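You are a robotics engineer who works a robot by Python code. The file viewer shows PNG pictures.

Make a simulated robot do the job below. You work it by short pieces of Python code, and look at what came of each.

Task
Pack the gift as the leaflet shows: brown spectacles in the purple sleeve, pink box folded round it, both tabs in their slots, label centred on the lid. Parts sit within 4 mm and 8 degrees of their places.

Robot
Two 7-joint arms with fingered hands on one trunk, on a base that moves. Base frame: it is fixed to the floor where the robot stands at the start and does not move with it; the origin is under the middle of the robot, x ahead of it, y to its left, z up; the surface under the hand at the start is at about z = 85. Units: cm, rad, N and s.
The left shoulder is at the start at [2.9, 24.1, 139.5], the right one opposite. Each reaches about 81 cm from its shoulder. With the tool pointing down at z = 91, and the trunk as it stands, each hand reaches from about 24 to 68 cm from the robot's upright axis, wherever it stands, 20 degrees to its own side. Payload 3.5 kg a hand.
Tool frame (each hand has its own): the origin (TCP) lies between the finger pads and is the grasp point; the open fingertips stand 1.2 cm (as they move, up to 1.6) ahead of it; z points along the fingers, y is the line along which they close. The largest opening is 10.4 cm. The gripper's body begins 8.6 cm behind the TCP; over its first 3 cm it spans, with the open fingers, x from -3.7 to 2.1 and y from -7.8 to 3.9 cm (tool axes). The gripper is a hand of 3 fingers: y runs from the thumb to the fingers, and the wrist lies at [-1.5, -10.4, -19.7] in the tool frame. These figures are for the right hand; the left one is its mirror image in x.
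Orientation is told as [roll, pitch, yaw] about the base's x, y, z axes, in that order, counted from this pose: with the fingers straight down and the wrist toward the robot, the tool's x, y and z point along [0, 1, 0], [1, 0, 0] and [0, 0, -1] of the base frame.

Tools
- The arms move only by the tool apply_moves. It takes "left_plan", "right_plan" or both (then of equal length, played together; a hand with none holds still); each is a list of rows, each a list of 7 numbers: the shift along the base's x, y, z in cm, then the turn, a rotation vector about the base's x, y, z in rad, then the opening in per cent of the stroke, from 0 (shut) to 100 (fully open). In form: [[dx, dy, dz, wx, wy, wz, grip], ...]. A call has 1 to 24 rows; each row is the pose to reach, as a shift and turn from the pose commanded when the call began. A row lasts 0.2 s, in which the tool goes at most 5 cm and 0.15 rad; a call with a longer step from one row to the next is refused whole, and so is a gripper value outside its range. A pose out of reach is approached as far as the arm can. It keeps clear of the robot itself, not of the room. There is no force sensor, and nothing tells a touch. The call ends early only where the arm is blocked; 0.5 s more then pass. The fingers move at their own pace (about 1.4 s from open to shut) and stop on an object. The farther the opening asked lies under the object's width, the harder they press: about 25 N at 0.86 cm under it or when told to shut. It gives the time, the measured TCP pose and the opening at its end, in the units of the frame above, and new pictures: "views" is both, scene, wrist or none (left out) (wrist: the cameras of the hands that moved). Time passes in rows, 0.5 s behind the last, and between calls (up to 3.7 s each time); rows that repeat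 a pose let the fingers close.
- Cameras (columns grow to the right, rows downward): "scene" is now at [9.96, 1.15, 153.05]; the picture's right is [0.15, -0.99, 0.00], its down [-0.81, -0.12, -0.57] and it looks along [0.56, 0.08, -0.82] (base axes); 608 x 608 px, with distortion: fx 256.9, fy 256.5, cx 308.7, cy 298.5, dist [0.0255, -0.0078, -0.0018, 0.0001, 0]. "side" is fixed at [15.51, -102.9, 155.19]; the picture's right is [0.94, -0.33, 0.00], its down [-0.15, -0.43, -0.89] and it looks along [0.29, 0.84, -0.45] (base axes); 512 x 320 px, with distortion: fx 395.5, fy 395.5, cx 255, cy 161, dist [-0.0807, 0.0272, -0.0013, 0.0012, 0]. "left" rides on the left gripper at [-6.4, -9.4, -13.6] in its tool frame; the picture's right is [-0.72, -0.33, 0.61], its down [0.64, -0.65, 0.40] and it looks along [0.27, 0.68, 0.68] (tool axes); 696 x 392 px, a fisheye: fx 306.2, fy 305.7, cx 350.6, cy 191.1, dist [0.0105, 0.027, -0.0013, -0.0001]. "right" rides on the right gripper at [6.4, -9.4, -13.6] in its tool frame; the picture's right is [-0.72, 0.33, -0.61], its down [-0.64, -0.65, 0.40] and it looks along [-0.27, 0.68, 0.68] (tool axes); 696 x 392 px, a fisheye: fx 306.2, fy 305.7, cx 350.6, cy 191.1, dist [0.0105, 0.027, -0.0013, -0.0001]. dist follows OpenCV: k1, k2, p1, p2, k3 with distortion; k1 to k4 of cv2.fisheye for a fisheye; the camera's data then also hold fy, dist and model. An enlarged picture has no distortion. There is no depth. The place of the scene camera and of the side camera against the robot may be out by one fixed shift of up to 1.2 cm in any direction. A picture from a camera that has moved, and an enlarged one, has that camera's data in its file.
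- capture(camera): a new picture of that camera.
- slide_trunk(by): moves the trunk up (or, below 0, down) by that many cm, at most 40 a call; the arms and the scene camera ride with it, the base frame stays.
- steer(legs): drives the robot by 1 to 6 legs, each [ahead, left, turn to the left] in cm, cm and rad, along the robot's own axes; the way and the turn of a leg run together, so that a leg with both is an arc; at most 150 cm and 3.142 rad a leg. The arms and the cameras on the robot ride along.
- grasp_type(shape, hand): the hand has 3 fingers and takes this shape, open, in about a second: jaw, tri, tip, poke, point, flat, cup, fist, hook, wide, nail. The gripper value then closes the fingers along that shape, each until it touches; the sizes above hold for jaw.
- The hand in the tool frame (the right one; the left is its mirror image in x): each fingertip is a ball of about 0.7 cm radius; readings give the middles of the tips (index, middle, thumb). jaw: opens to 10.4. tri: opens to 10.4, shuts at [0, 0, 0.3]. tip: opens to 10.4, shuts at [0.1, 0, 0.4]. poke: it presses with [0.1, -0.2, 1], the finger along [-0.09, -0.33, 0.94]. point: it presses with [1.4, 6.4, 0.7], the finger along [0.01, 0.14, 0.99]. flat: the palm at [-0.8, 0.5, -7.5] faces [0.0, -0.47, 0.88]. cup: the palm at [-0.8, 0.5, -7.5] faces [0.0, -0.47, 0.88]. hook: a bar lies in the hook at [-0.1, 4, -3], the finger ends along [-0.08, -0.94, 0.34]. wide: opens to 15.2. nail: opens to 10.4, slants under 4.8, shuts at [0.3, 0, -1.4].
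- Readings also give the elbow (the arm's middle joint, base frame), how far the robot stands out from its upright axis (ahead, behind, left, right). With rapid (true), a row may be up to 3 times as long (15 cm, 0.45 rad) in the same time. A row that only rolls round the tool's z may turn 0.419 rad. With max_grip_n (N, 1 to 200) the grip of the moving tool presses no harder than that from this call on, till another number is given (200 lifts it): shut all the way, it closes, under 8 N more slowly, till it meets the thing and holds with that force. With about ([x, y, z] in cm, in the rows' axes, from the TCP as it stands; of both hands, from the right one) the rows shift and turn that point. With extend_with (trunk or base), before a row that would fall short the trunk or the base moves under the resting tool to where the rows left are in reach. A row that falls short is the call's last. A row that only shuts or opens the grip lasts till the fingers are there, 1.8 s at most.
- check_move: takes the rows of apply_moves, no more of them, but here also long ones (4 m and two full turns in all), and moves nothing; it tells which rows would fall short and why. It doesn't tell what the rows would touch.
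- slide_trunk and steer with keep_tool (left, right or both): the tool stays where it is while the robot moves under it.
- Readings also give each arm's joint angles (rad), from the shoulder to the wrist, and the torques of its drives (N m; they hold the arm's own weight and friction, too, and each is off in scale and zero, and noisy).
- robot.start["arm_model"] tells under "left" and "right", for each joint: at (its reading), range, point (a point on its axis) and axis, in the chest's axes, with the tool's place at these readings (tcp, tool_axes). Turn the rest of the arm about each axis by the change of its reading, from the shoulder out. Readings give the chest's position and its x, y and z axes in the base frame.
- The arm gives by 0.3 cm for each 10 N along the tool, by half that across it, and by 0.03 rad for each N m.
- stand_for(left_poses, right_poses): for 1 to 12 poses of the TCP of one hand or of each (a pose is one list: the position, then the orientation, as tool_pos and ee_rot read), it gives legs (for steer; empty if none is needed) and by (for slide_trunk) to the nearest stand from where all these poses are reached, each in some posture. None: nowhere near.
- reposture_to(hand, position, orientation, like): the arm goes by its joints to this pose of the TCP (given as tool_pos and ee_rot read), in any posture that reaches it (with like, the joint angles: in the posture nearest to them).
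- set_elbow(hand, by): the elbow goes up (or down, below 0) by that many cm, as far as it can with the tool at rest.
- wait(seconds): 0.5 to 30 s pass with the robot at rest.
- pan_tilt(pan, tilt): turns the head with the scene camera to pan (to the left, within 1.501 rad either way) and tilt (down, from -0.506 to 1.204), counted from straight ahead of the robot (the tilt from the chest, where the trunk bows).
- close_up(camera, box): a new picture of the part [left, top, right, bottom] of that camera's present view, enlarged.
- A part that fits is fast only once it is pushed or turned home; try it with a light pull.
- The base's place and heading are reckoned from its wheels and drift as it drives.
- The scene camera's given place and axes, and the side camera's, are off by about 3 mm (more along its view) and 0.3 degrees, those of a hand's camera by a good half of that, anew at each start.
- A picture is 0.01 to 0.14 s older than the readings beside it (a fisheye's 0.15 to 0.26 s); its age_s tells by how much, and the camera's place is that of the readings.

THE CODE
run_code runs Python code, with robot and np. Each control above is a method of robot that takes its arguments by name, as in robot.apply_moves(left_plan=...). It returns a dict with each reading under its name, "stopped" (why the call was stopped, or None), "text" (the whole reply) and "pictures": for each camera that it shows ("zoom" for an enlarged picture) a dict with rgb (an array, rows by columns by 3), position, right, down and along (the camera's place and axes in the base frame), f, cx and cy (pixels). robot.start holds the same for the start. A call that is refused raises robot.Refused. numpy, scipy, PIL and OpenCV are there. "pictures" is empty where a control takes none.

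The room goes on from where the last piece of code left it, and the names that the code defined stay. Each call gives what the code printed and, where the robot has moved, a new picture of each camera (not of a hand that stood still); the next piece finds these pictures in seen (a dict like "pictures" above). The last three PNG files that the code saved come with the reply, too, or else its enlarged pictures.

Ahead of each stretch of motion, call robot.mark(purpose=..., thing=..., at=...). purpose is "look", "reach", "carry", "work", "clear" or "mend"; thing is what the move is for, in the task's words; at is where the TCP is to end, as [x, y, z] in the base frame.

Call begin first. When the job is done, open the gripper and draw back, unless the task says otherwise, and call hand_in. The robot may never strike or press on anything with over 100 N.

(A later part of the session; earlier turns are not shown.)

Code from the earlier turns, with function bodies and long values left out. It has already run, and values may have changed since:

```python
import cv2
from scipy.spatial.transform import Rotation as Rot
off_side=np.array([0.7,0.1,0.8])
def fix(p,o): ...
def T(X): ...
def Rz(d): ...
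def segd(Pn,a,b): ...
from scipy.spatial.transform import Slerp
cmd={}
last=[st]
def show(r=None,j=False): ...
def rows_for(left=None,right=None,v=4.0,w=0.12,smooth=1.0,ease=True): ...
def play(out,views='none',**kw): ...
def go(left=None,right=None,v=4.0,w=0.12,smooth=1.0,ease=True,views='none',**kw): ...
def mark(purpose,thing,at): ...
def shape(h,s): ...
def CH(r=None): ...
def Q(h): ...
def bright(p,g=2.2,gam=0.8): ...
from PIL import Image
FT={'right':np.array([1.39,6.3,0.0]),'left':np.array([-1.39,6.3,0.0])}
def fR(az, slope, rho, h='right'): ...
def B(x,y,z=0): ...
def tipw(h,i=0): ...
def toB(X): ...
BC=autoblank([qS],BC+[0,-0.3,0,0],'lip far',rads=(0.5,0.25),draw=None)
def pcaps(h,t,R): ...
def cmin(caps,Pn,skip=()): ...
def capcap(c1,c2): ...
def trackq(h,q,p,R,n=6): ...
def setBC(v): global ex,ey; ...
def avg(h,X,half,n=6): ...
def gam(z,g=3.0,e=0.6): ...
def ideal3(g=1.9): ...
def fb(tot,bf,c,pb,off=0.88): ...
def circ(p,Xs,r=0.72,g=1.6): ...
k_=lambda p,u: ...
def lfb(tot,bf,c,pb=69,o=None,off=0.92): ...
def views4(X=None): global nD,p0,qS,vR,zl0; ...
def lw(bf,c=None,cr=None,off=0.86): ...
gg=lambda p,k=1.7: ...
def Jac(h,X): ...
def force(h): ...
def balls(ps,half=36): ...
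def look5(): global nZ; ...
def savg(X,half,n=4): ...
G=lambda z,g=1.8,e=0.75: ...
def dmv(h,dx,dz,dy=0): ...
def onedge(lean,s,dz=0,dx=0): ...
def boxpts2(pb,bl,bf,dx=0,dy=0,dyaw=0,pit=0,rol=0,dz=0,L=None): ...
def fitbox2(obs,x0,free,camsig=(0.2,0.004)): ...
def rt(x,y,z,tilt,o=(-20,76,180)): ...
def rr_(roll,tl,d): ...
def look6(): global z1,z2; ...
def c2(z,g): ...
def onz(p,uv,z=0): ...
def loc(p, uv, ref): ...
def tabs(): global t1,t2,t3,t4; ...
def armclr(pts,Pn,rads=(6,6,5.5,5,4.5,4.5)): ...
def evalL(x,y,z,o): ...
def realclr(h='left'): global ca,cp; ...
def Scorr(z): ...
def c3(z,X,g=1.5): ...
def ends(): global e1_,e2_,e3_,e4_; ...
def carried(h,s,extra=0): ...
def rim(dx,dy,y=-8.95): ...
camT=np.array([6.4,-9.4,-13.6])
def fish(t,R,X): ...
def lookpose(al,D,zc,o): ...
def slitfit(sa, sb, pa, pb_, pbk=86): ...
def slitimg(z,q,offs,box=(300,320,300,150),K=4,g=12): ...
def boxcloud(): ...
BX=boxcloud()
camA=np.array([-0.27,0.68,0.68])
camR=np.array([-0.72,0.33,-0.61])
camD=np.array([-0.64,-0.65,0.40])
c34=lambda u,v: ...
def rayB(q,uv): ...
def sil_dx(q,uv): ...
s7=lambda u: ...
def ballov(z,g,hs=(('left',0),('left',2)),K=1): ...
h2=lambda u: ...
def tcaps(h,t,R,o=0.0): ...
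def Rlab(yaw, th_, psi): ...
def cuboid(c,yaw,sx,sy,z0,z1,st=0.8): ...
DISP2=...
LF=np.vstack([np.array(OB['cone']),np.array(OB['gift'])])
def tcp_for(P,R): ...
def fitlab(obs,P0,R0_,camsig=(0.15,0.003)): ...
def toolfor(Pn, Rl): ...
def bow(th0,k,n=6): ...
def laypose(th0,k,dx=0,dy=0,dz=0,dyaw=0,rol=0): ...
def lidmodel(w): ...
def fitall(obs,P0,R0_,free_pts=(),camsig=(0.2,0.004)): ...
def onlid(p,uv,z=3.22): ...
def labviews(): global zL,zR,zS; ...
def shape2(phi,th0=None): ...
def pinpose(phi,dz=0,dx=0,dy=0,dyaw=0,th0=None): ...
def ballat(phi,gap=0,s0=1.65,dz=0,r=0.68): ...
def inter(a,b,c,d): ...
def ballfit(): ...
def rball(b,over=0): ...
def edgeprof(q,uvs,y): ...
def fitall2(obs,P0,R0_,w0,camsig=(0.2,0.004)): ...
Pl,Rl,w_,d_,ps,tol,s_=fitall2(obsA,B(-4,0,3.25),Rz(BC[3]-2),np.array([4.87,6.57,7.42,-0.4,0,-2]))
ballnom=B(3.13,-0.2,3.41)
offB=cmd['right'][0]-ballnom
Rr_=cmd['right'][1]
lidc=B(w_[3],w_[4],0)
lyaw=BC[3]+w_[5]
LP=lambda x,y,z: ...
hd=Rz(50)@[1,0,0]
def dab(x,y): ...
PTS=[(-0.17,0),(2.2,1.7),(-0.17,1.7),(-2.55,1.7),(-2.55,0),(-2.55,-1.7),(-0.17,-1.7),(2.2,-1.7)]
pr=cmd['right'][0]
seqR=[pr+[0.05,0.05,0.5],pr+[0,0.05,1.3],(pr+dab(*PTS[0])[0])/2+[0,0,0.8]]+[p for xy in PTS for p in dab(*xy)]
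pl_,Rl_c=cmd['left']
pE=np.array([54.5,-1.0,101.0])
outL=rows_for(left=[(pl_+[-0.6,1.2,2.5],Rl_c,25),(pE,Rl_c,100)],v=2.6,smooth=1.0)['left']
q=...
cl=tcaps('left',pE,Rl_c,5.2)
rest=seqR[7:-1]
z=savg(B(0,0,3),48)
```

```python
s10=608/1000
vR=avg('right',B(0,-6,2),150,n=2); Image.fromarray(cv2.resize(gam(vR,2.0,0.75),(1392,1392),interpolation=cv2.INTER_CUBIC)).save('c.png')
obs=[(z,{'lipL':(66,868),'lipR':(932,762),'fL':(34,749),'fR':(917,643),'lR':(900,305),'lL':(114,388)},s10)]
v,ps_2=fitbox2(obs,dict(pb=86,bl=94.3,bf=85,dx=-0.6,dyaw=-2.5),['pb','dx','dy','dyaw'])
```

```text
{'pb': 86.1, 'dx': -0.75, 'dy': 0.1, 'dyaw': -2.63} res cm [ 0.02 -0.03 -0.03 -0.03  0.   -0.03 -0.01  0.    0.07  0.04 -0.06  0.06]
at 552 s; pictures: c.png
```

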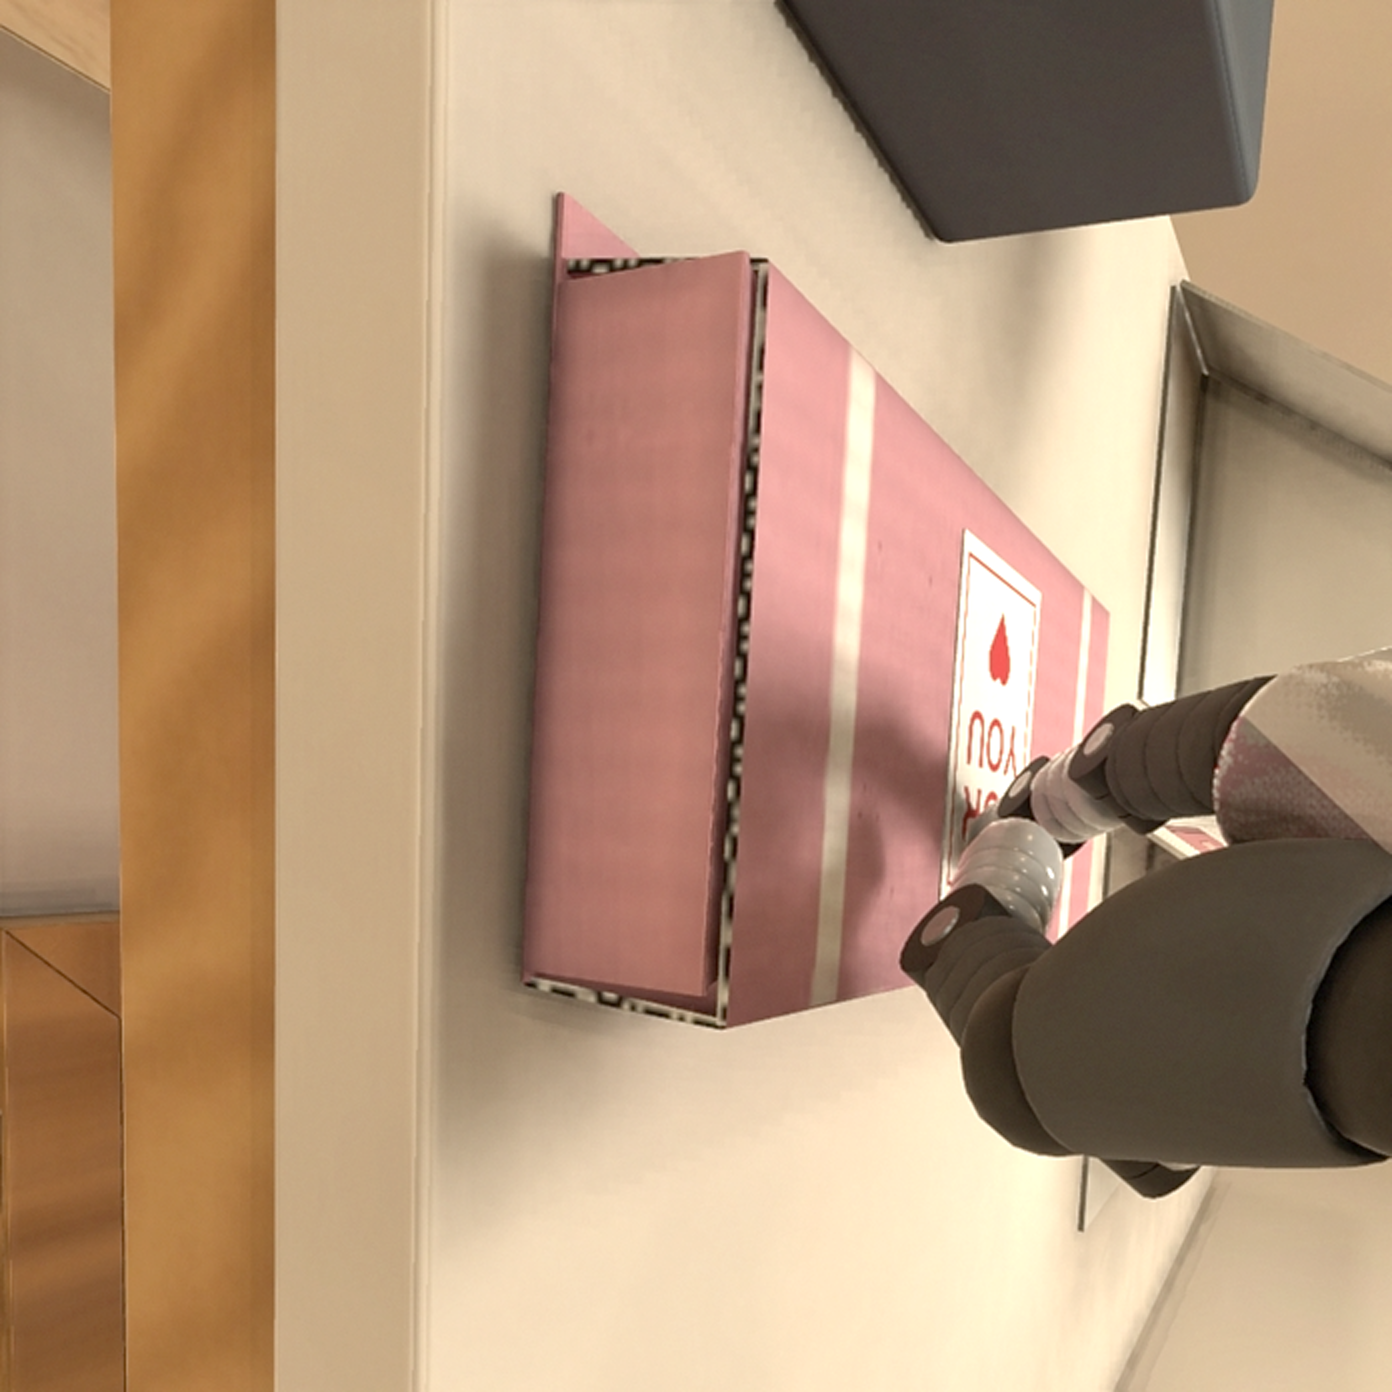

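```python
v['dy']=0.14; v['dx']=-0.68; setBC(v); BX=boxcloud(); cp,ca=CH(); res=[]
for az in(35,40,45,50):
    for sl in(35,42,50):
        for rho in(160,170,180,190):
            t,R,S=lookpose(16,16,13.5,(az,sl,rho)); C=t+R@camT; d=R.T@(S-C); d/=np.linalg.norm(d)
            rr=np.arccos(d@camA)*306; dd=np.array([d@camR,d@camD]); uv=np.array([350,191])+rr*dd/np.linalg.norm(dd)
            if not(60<uv[0]<640 and 45<uv[1]<345): continue
            q,e,m,pts,ang=trackq('right',Q('right'),t,R,n=3); c=pcaps('right',t,R)
            occ=min(segd(np.linspace(C+0.25*(S-C),S,10),a,b)-r for n,a,b,r in c if n not in('cam','mount'))
            if e<0.05 and occ>1.5 and cmin(c,BX)[0]>2: res.append((round(ang),(az,sl,rho),uv.round(),round(m,2),cmin(c,BX)[0],round(occ,1),round(q[3],2),toB(t+R@FT['right']).round(1)))
for r in sorted(res,key=lambda r:r[0])[:8]: print(r)
```

```text
BC [ 64.35 -10.63  84.96  -2.02]
(11, (40, 42, 180), array([291.,  49.]), np.float64(0.4), np.float64(6.4), np.float64(5.2), np.float64(0.44), array([11.2, -5.4,  7. ]))
(11, (45, 42, 180), array([288.,  71.]), np.float64(0.35), np.float64(5.1), np.float64(5.1), np.float64(0.44), array([ 9.4, -5.3,  7. ]))
(13, (50, 42, 180), array([284.,  93.]), np.float64(0.3), np.float64(3.8), np.float64(4.7), np.float64(0.45), array([ 7.7, -5.4,  7. ]))
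(15, (50, 35, 190), array([233.,  56.]), np.float64(0.29), np.float64(8.1), np.float64(5.9), np.float64(0.46), array([ 9.8, -4.4, 10.7]))
(17, (35, 42, 170), array([329.,  52.]), np.float64(0.44), np.float64(5.0), np.float64(4.6), np.float64(0.57), array([11.3, -6.1,  5.1]))
(17, (40, 42, 170), array([324.,  73.]), np.float64(0.38), np.float64(4.0), np.float64(4.5), np.float64(0.59), array([ 9.5, -6. ,  5.1]))
(17, (45, 35, 180), array([272.,  50.]), np.float64(0.31), np.float64(6.7), np.float64(5.4), np.float64(0.63), array([ 9.9, -4.8,  8.8]))
(18, (50, 35, 180), array([266.,  72.]), np.float64(0.25), np.float64(5.6), np.float64(5.4), np.float64(0.63), array([ 8.1, -4.8,  8.8]))
at 552 s; pictures: none, as the robot has not moved
```

```python
t,R,S=lookpose(16,16,13.5,(45,42,180)); pr,Rr_=cmd['right']; t=t+[0.3,-0.1,0]
mark('clear','label',t)
go(right=[(pr+[0.15,0,1.6],Rr_,100),(t,R,100)],v=2.0,w=0.08,smooth=0.6)
sa=avg('right',B(4.77,-9.75,1.6),30,n=12); sb=avg('right',B(2,-4,2),120,n=3)
Image.fromarray(cv2.resize(gam(sa,4,0.6),None,fx=2,fy=2,interpolation=cv2.INTER_CUBIC)).save('a.png'); Image.fromarray(cv2.resize(gam(sb,2.2,0.7),None,fx=2,fy=2,interpolation=cv2.INTER_CUBIC)).save('b.png')
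```

```text
t 554.1 stopped None base [ 10.6  -22.55] 7.9 chest z 126.58
  left [ 54.97  -1.3  100.5 ] [ 24.18  30.37 -51.97] w 9.25 err [0.08 0.2  0.  ] 0.007 elb [ 14.1   25.84 107.72]
  right [ 78.37 -20.51  93.59] [129.03  -5.1  -48.99] w 9.62 err [-0.31  0.21  0.12] 0.005 elb [ 47.89 -44.82 116.35]
at 554 s; pictures: scene, right, side, a.png, b.png
```

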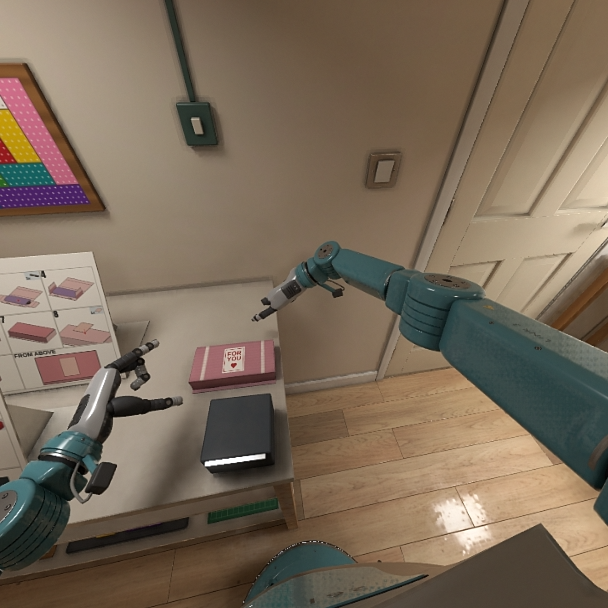

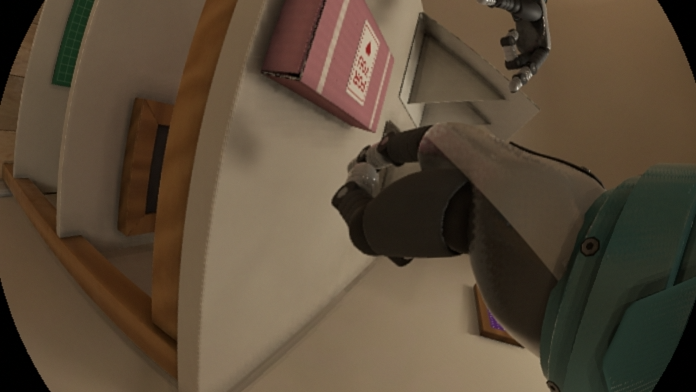

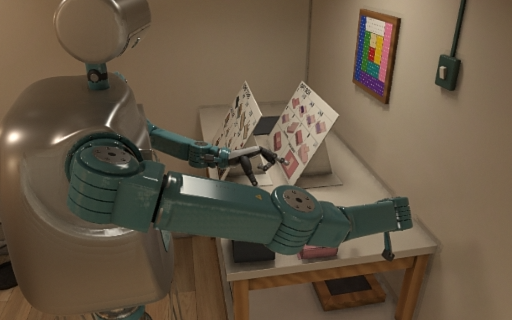

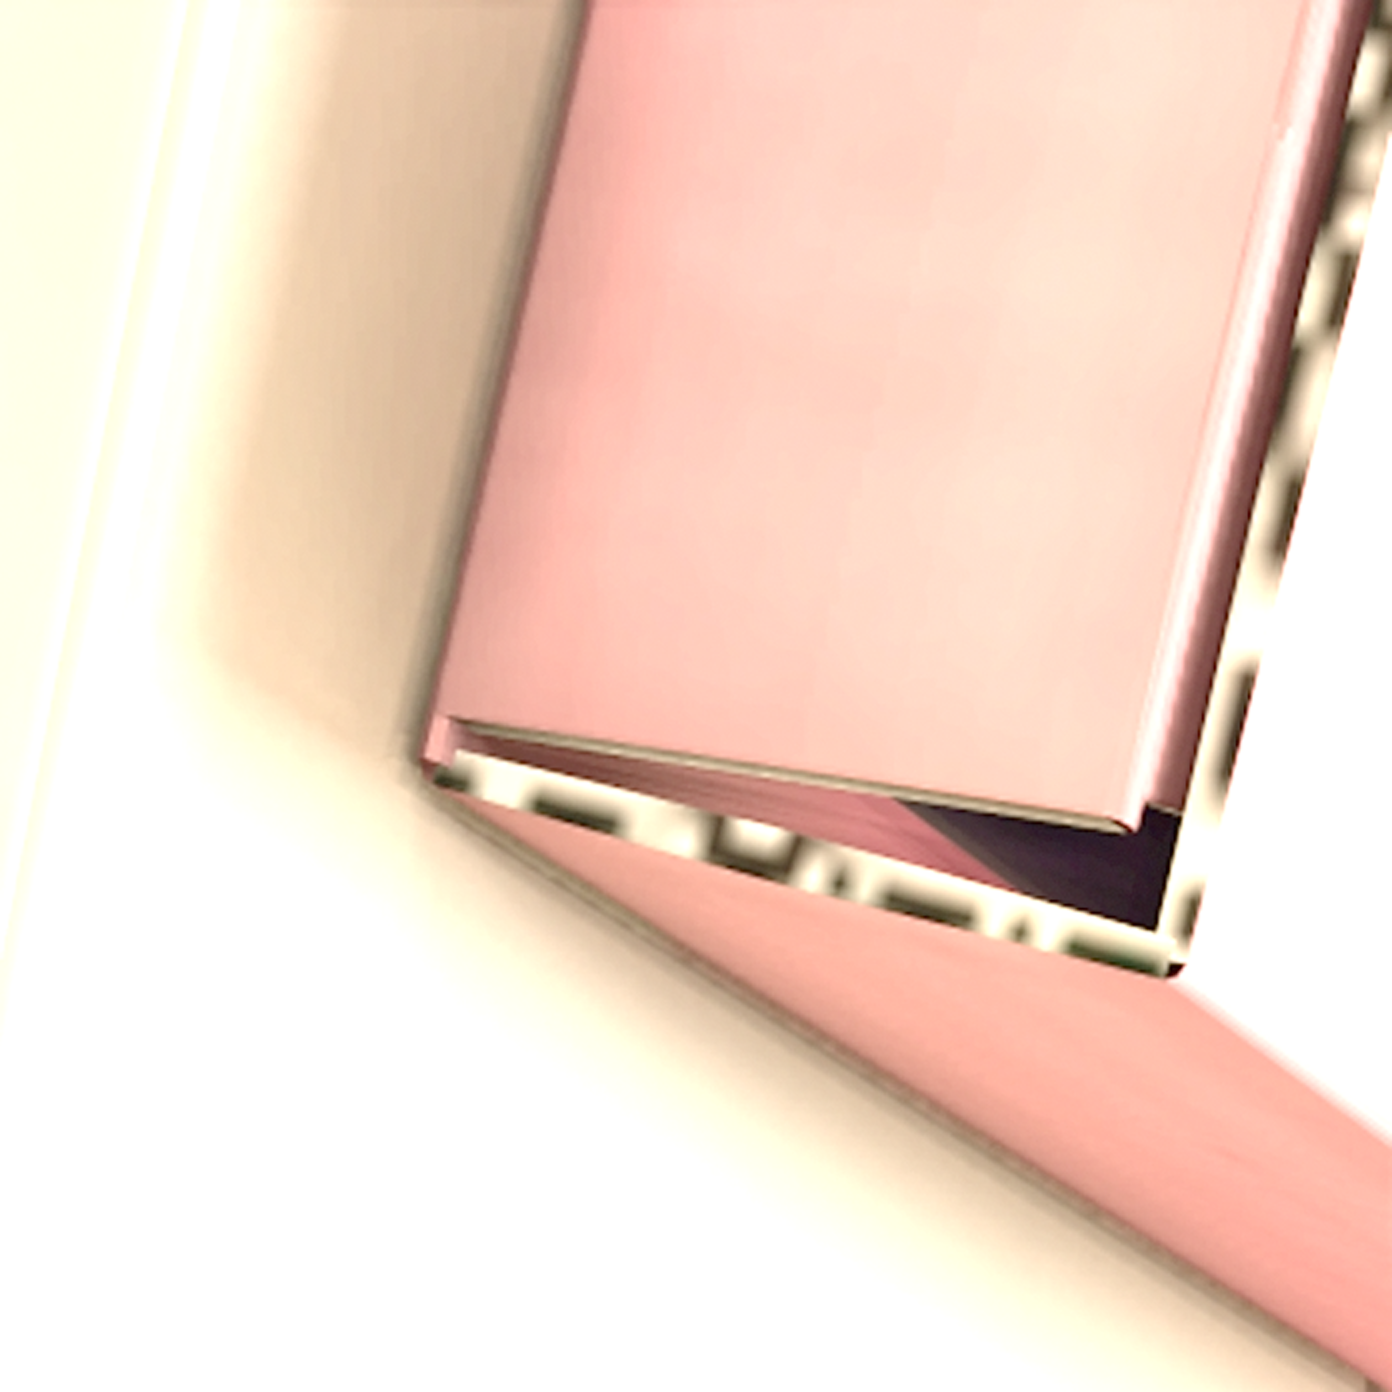

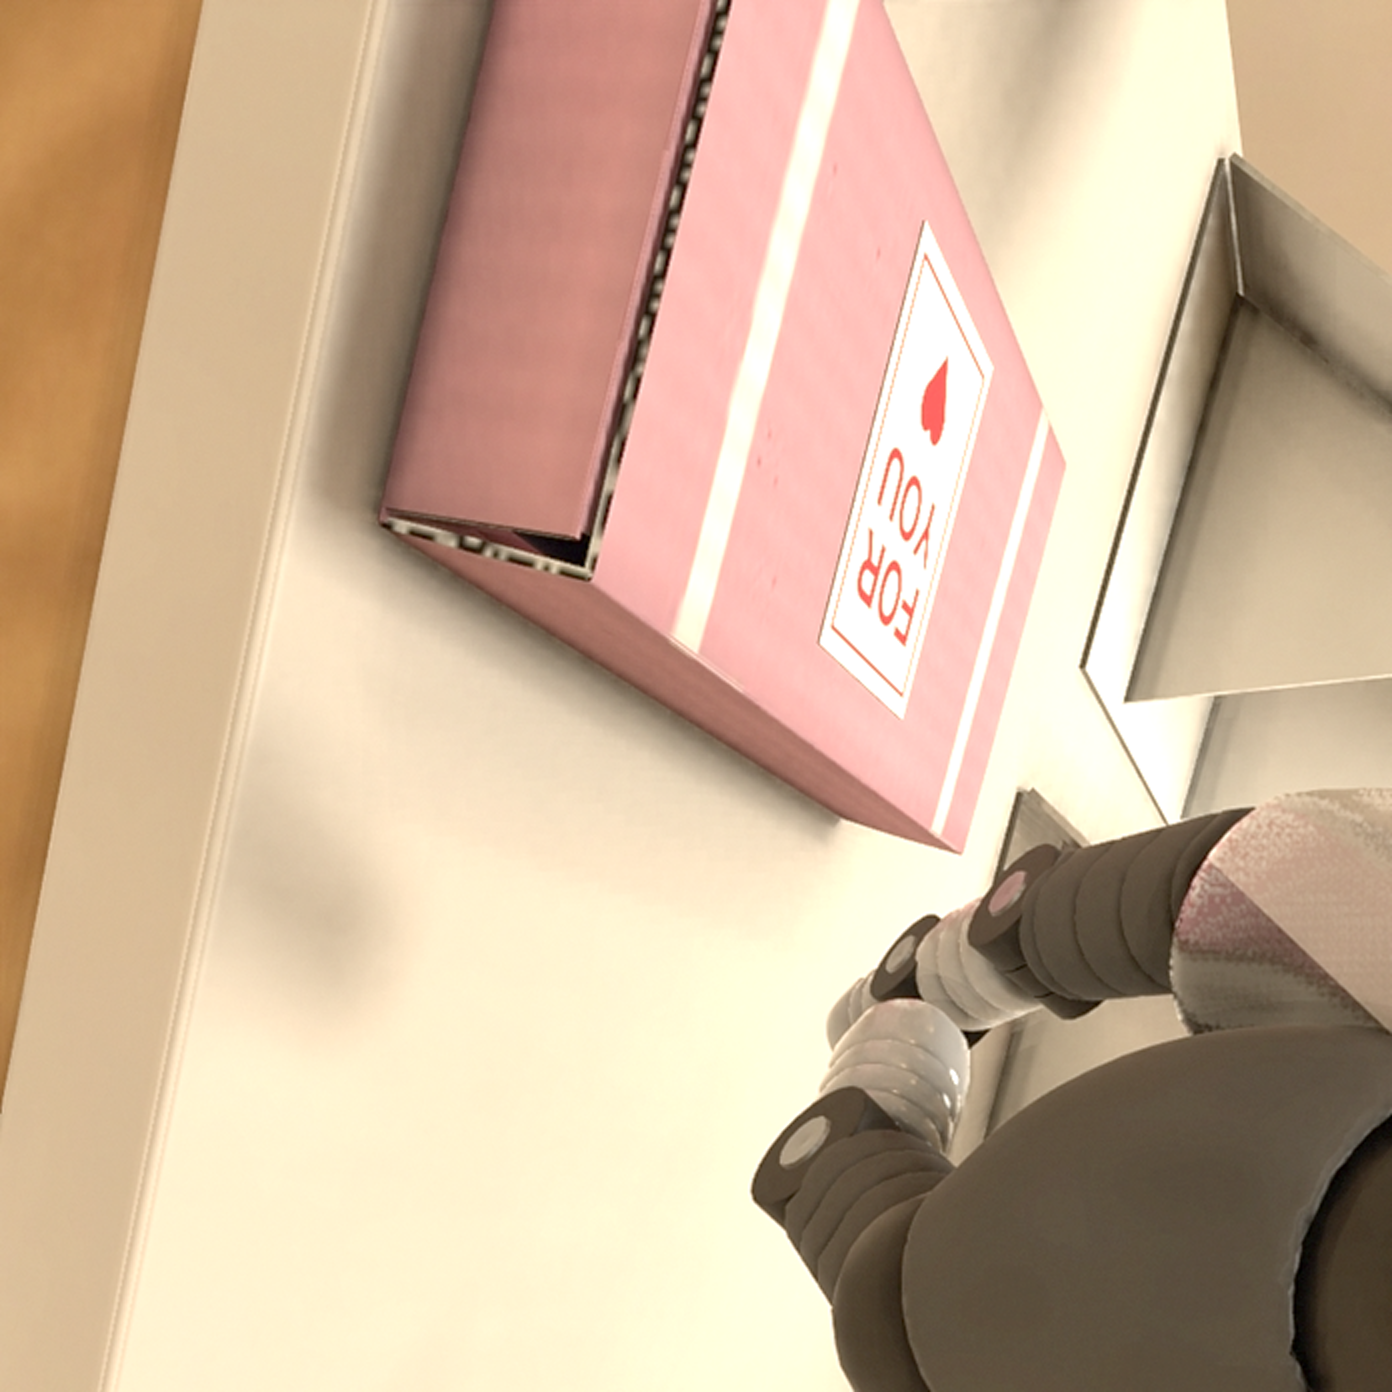

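```python
cam,pb=slitfit(sa,sb,{'bR':h2((423,783)),'lR':h2((1180,985)),'w0':h2((450,714))},{'bR':h2((380,525)),'lR':h2((593,583)),'lL':h2((962,854)),'fL':h2((1066,465))},86)
print(toB(T(cam['position'])))
for uv in((893,798),(955,843),(1020,890)): print('sleeve dx',sil_dx(cam,h2(uv)))
zS=savg(B(0,0,2.5),48,n=6); Image.fromarray(cv2.resize(gam(zS,1.4,0.75),(1392,1392),interpolation=cv2.INTER_CUBIC)).save('a.png')
t1=avg('left',B(-4.86,5,0.3),30,n=6); t2=avg('left',B(-4.86,-5,0.3),30,n=6); t3=savg(B(-4.86,5,0.2),9,n=6); t4=savg(B(-4.86,-5,0.2),9,n=6)
Image.fromarray(np.vstack([np.hstack([G(t1,2.6),G(t2,2.6)]),np.hstack([G(t3,2.0),G(t4,2.0)])])).save('b.png')
zL=avg('left',B(0,0,2),110,n=3); Image.fromarray(cv2.resize(gam(zL,2.0,0.75),(1392,1392),interpolation=cv2.INTER_CUBIC)).save('c.png')
```

```text
[-0.29 -0.13 -0.4   0.    0.   -0.01 85.44] [ 0.9 -0.5 -0.2 -0.4 -0.6  0.4  0.1  0.3 -0.6 -0.1  0.2  0.7 -0.   0.4]
[  9.22 -25.93  13.3 ]
sleeve dx (np.float64(0.096), array([ 4.3 , -8.44,  0.95]))
sleeve dx (np.float64(0.096), array([ 4.3 , -7.98,  0.95]))
sleeve dx (np.float64(0.095), array([ 4.3 , -7.48,  0.95]))
at 554 s; pictures: a.png, b.png, c.png
```

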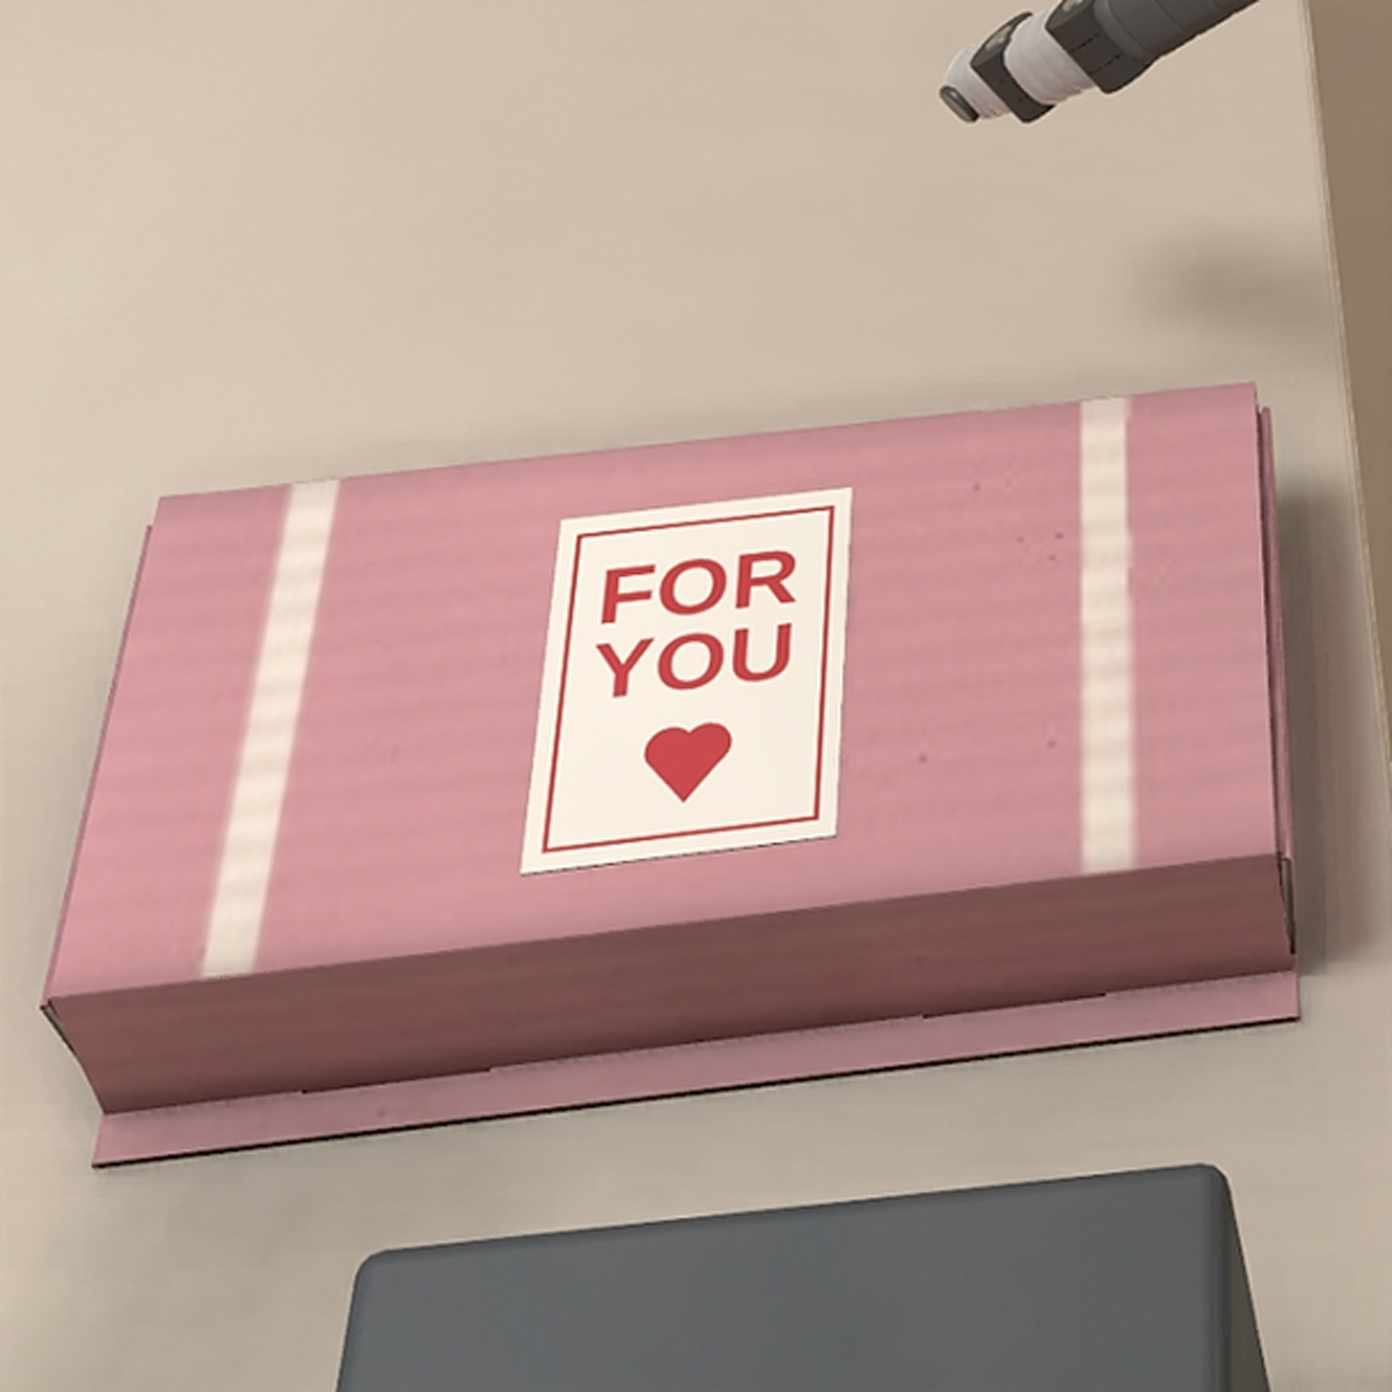

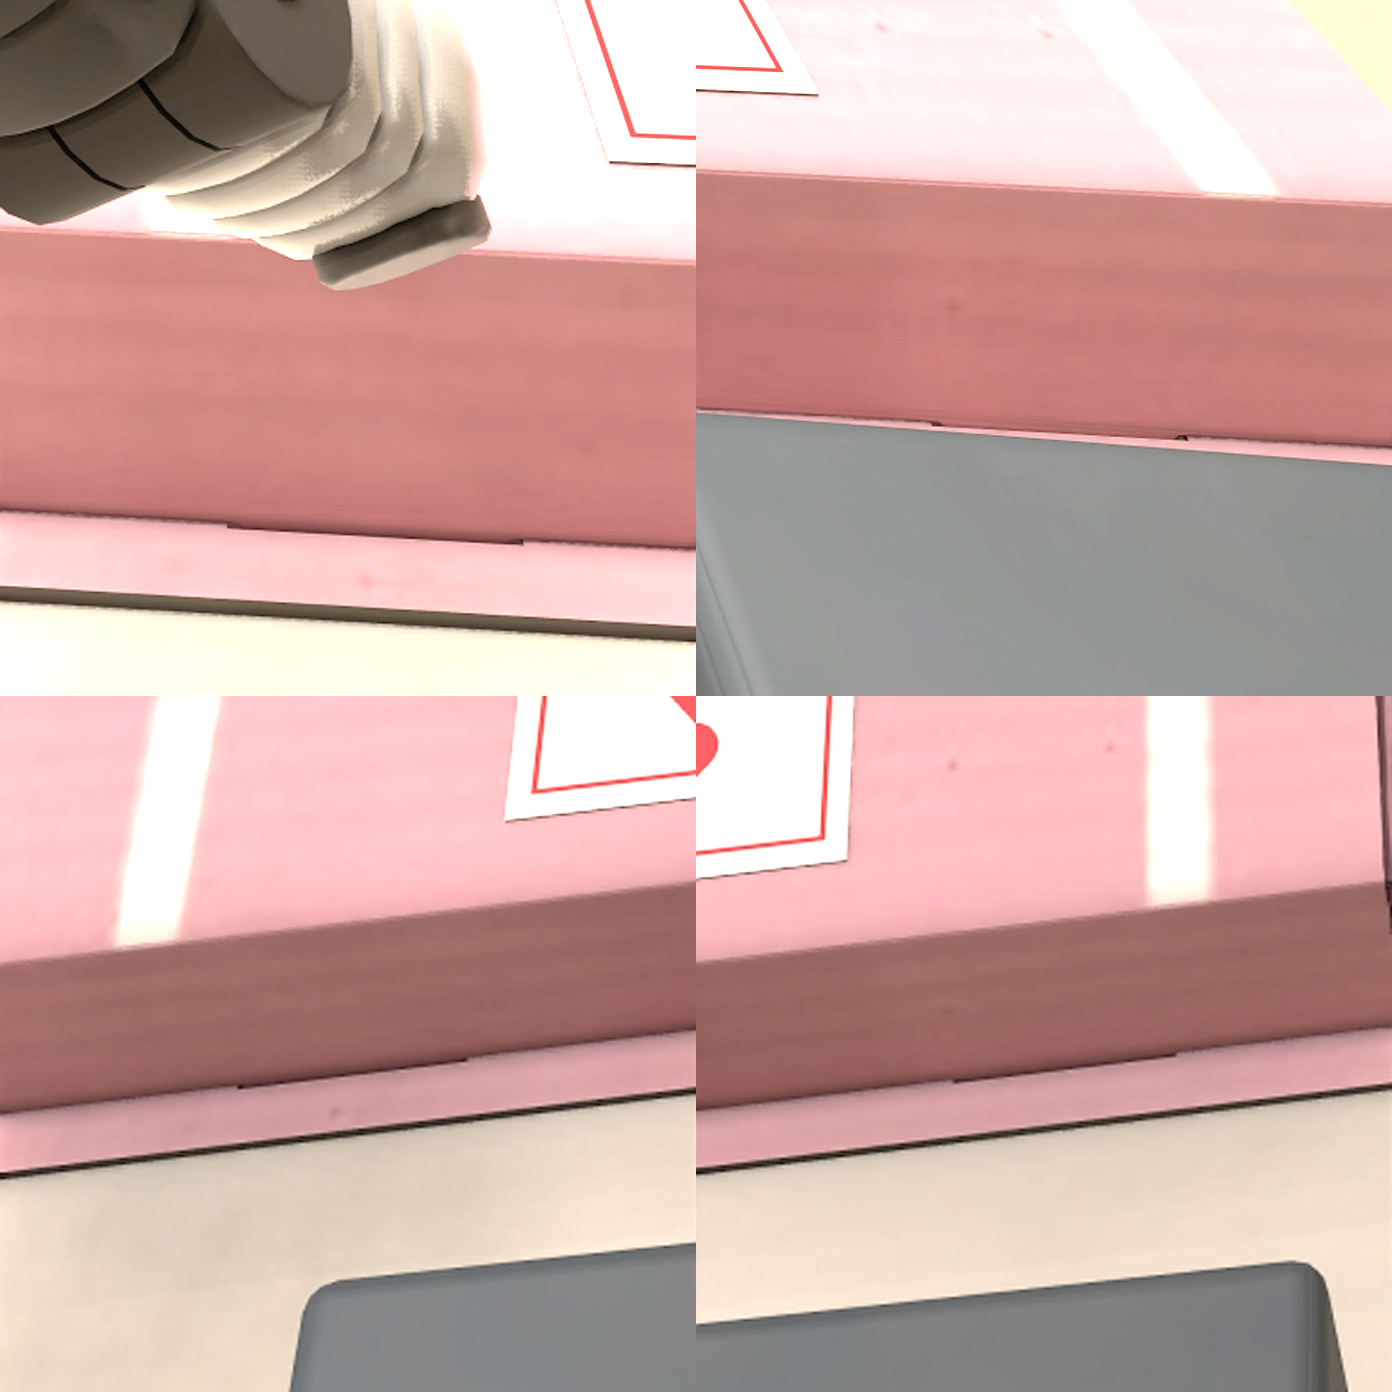

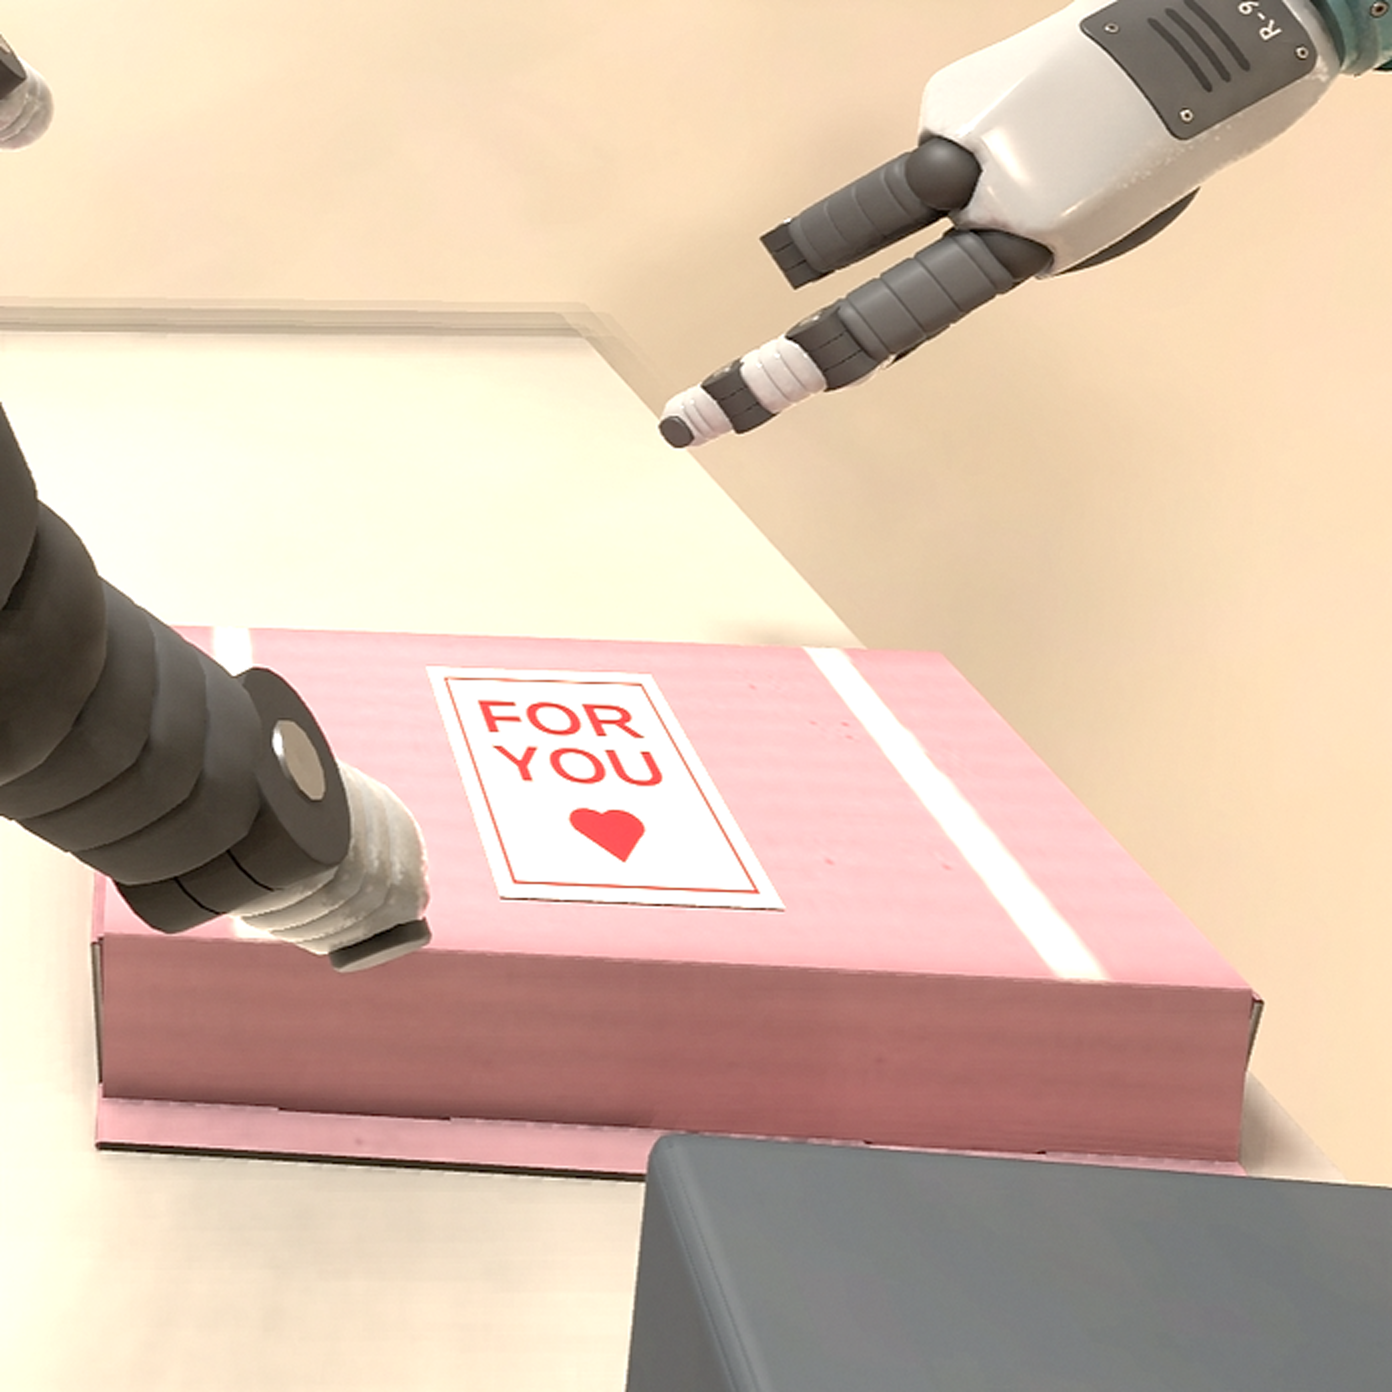

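```python
obsA=[(zS,{'BL':(159,497),'BR':(1253,382),'FR':(1277,851),'FL':(50,999),'fl':(562,519),'fr':(852,487),'nr':(835,836),'nl':(520,873)}),
      (zL,{'BR':(945,652),'FR':(1252,990),'FL':(103,932),'fl':(426,666),'fr':(652,674),'nr':(784,908),'nl':(500,897)}),
      (sb,{'BR':(594,582),'BL':(962,854),'FL':(1066,465),'fr':(819,642),'fl':(903,718),'nr':(926,220),'nl':(993,369)})]
Pl,Rl,w_,d_,ps,tol,s_=fitall2(obsA,B(-3.5,0,3.25),Rz(BC[3]),np.array([4.87,6.57,7.42,0.2,0,0]))
names=[k for k,v_ in globals().items() if isinstance(v_,dict) and 'rgb' in v_ and 'position' in v_]
cand=[]
for k in names:
    p=globals()[k]; C=T(p['position']); a=T(np.array(p['position'])+p['along'])-C
    if C[1]<-20 and a[1]>0.6 and p['f']>500 and 50<C[0]<80: cand.append(k); print(k,C.round(0),a.round(2),round(p['f']))
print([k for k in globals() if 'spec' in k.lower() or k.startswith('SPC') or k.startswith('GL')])
```

```text
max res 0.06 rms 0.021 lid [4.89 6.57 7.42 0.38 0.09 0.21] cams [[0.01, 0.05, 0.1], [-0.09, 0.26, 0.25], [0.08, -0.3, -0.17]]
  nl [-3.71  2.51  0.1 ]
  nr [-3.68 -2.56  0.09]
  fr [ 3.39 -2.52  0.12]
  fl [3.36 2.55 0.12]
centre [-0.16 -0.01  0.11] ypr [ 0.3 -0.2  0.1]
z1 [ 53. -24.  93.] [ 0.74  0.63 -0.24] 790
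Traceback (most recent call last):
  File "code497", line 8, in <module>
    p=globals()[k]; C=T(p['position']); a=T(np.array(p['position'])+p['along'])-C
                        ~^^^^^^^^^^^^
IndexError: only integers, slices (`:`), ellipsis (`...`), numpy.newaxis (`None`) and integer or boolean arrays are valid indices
at 554 s; pictures: none, as the robot has not moved
```

```python
pics={k:v_ for k,v_ in list(globals().items()) if isinstance(v_,dict) and 'rgb' in v_ and 'position' in v_}
cand=[]
for k,p in pics.items():
    C=T(p['position']); a=T(np.array(p['position'])+p['along'])-C
    if C[1]<-15 and a[1]>0.5 and 45<C[0]<85 and C[2]<110 and k not in('sa','sb','sa_old','cam','zR','zR2','vR','p','aR','cR'): cand.append(k); print(k,C.round(0),a.round(2),round(p['f']))
tiles=[]
for k in cand[:20]:
    p=pics[k]; im=p['raw'] if 'raw' in p else p['rgb'].astype(float); im=np.clip(255*(im/255*3)**0.65,0,255).astype(np.uint8); im=cv2.resize(im,(276,276),interpolation=cv2.INTER_AREA); im=np.ascontiguousarray(im); cv2.putText(im,k,(4,20),0,0.7,(0,255,0),2); tiles.append(im)
while len(tiles)%5: tiles.append(np.zeros((276,276,3),np.uint8))
Image.fromarray(np.vstack([np.hstack(tiles[i:i+5]) for i in range(0,len(tiles),5)])).save('a.png')
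```

```text
z1 [ 53. -24.  93.] [ 0.74  0.63 -0.24] 790
z5 [ 53. -24.  93.] [ 0.74  0.64 -0.23] 1721
z2_ [ 67. -31.  96.] [ 0.09  0.94 -0.33] 870
r_ [ 70. -37.  99.] [ 0.19  0.92 -0.34] 306
zR_ [ 69. -39.  99.] [-0.22  0.73 -0.65] 621
mR [ 69. -38.  97.] [ 0.44  0.66 -0.61] 2596
zin [ 69. -39.  99.] [-0.21  0.73 -0.64] 2069
zz [ 53. -24.  93.] [ 0.74  0.63 -0.24] 790
zi [ 69. -39.  99.] [-0.21  0.73 -0.64] 2069
T1 [ 53. -25.  93.] [ 0.74  0.63 -0.24] 2457
a1 [ 53. -25.  93.] [ 0.74  0.63 -0.24] 2457
T2 [ 53. -25.  93.] [ 0.74  0.63 -0.24] 1034
e4_ [ 57. -38. 100.] [ 0.29  0.69 -0.66] 1652
qa [ 70. -38.  99.] [ 0.19  0.92 -0.34] 2596
psR [ 75. -38.  99.] [ 0.1   0.92 -0.39] 1014
at 554 s; pictures: a.png
```

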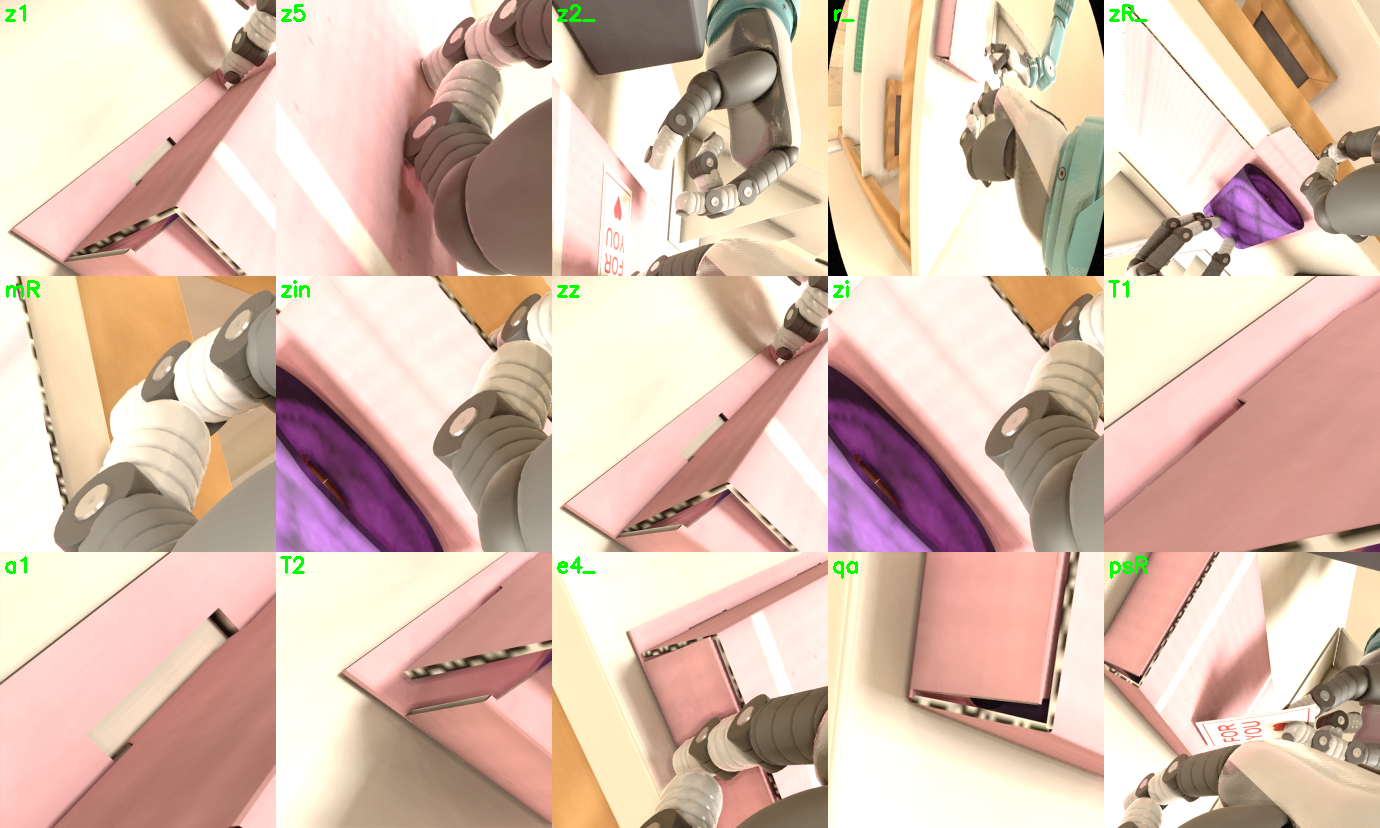

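```python
pr,Rr_=cmd['right']; RE=fR(40,45,205); pE=np.array([66.0,-30.0,104.0]); cp,ca=CH()
out=rows_for(right=[(pr+[-2.0,-2.0,5.0],Slerp([0,1],Rot.from_matrix([Rr_,RE]))(0.3).as_matrix(),100),(pE,RE,100)],v=3.5,w=0.1,smooth=1.0)
clr=min(cmin(pcaps('right',t,R),np.vstack([BX,DISP2]))[0] for t,R,_ in out['right']); q,e,m,pts,_=trackq('right',Q('right'),pE,RE); print(clr,e,m)
assert clr>3 and e<0.05
mark('clear','pink box',pE)
play(out); r=shape('right','jaw'); show()
zS=savg(B(0,0,2.5),48,n=4); Image.fromarray(cv2.resize(gam(zS,1.4,0.75),(1000,1000),interpolation=cv2.INTER_CUBIC)).save('a.png')
p0=fix(robot.capture(camera='side')['pictures']['side'],off_side); Image.fromarray(bright(p0,1.4)).resize((1024,640),Image.BICUBIC).save('b.png')
```

```text
5.7 3.811989244661939e-05 0.6903543093465578
right jaw 9.33 [[0.59, 5.9, 0.2], [-1.17, 4.97, 0.53], [0.14, -5.51, 0.31]] None
t 557.0 stopped None base [ 10.6  -22.55] 7.9 chest z 126.73
  left [ 54.96  -1.31 100.5 ] [ 24.18  30.37 -51.97] w 9.25 err [0.07 0.19 0.  ] 0.007 elb [ 14.1   25.84 107.72]
  right [ 65.69 -29.9  104.02] [106.52  11.29 -41.54] w 9.33 err [-0.31  0.1   0.02] 0.005 elb [ 40.7  -66.9  124.37]
at 557 s; pictures: scene, right, side, a.png, b.png
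```

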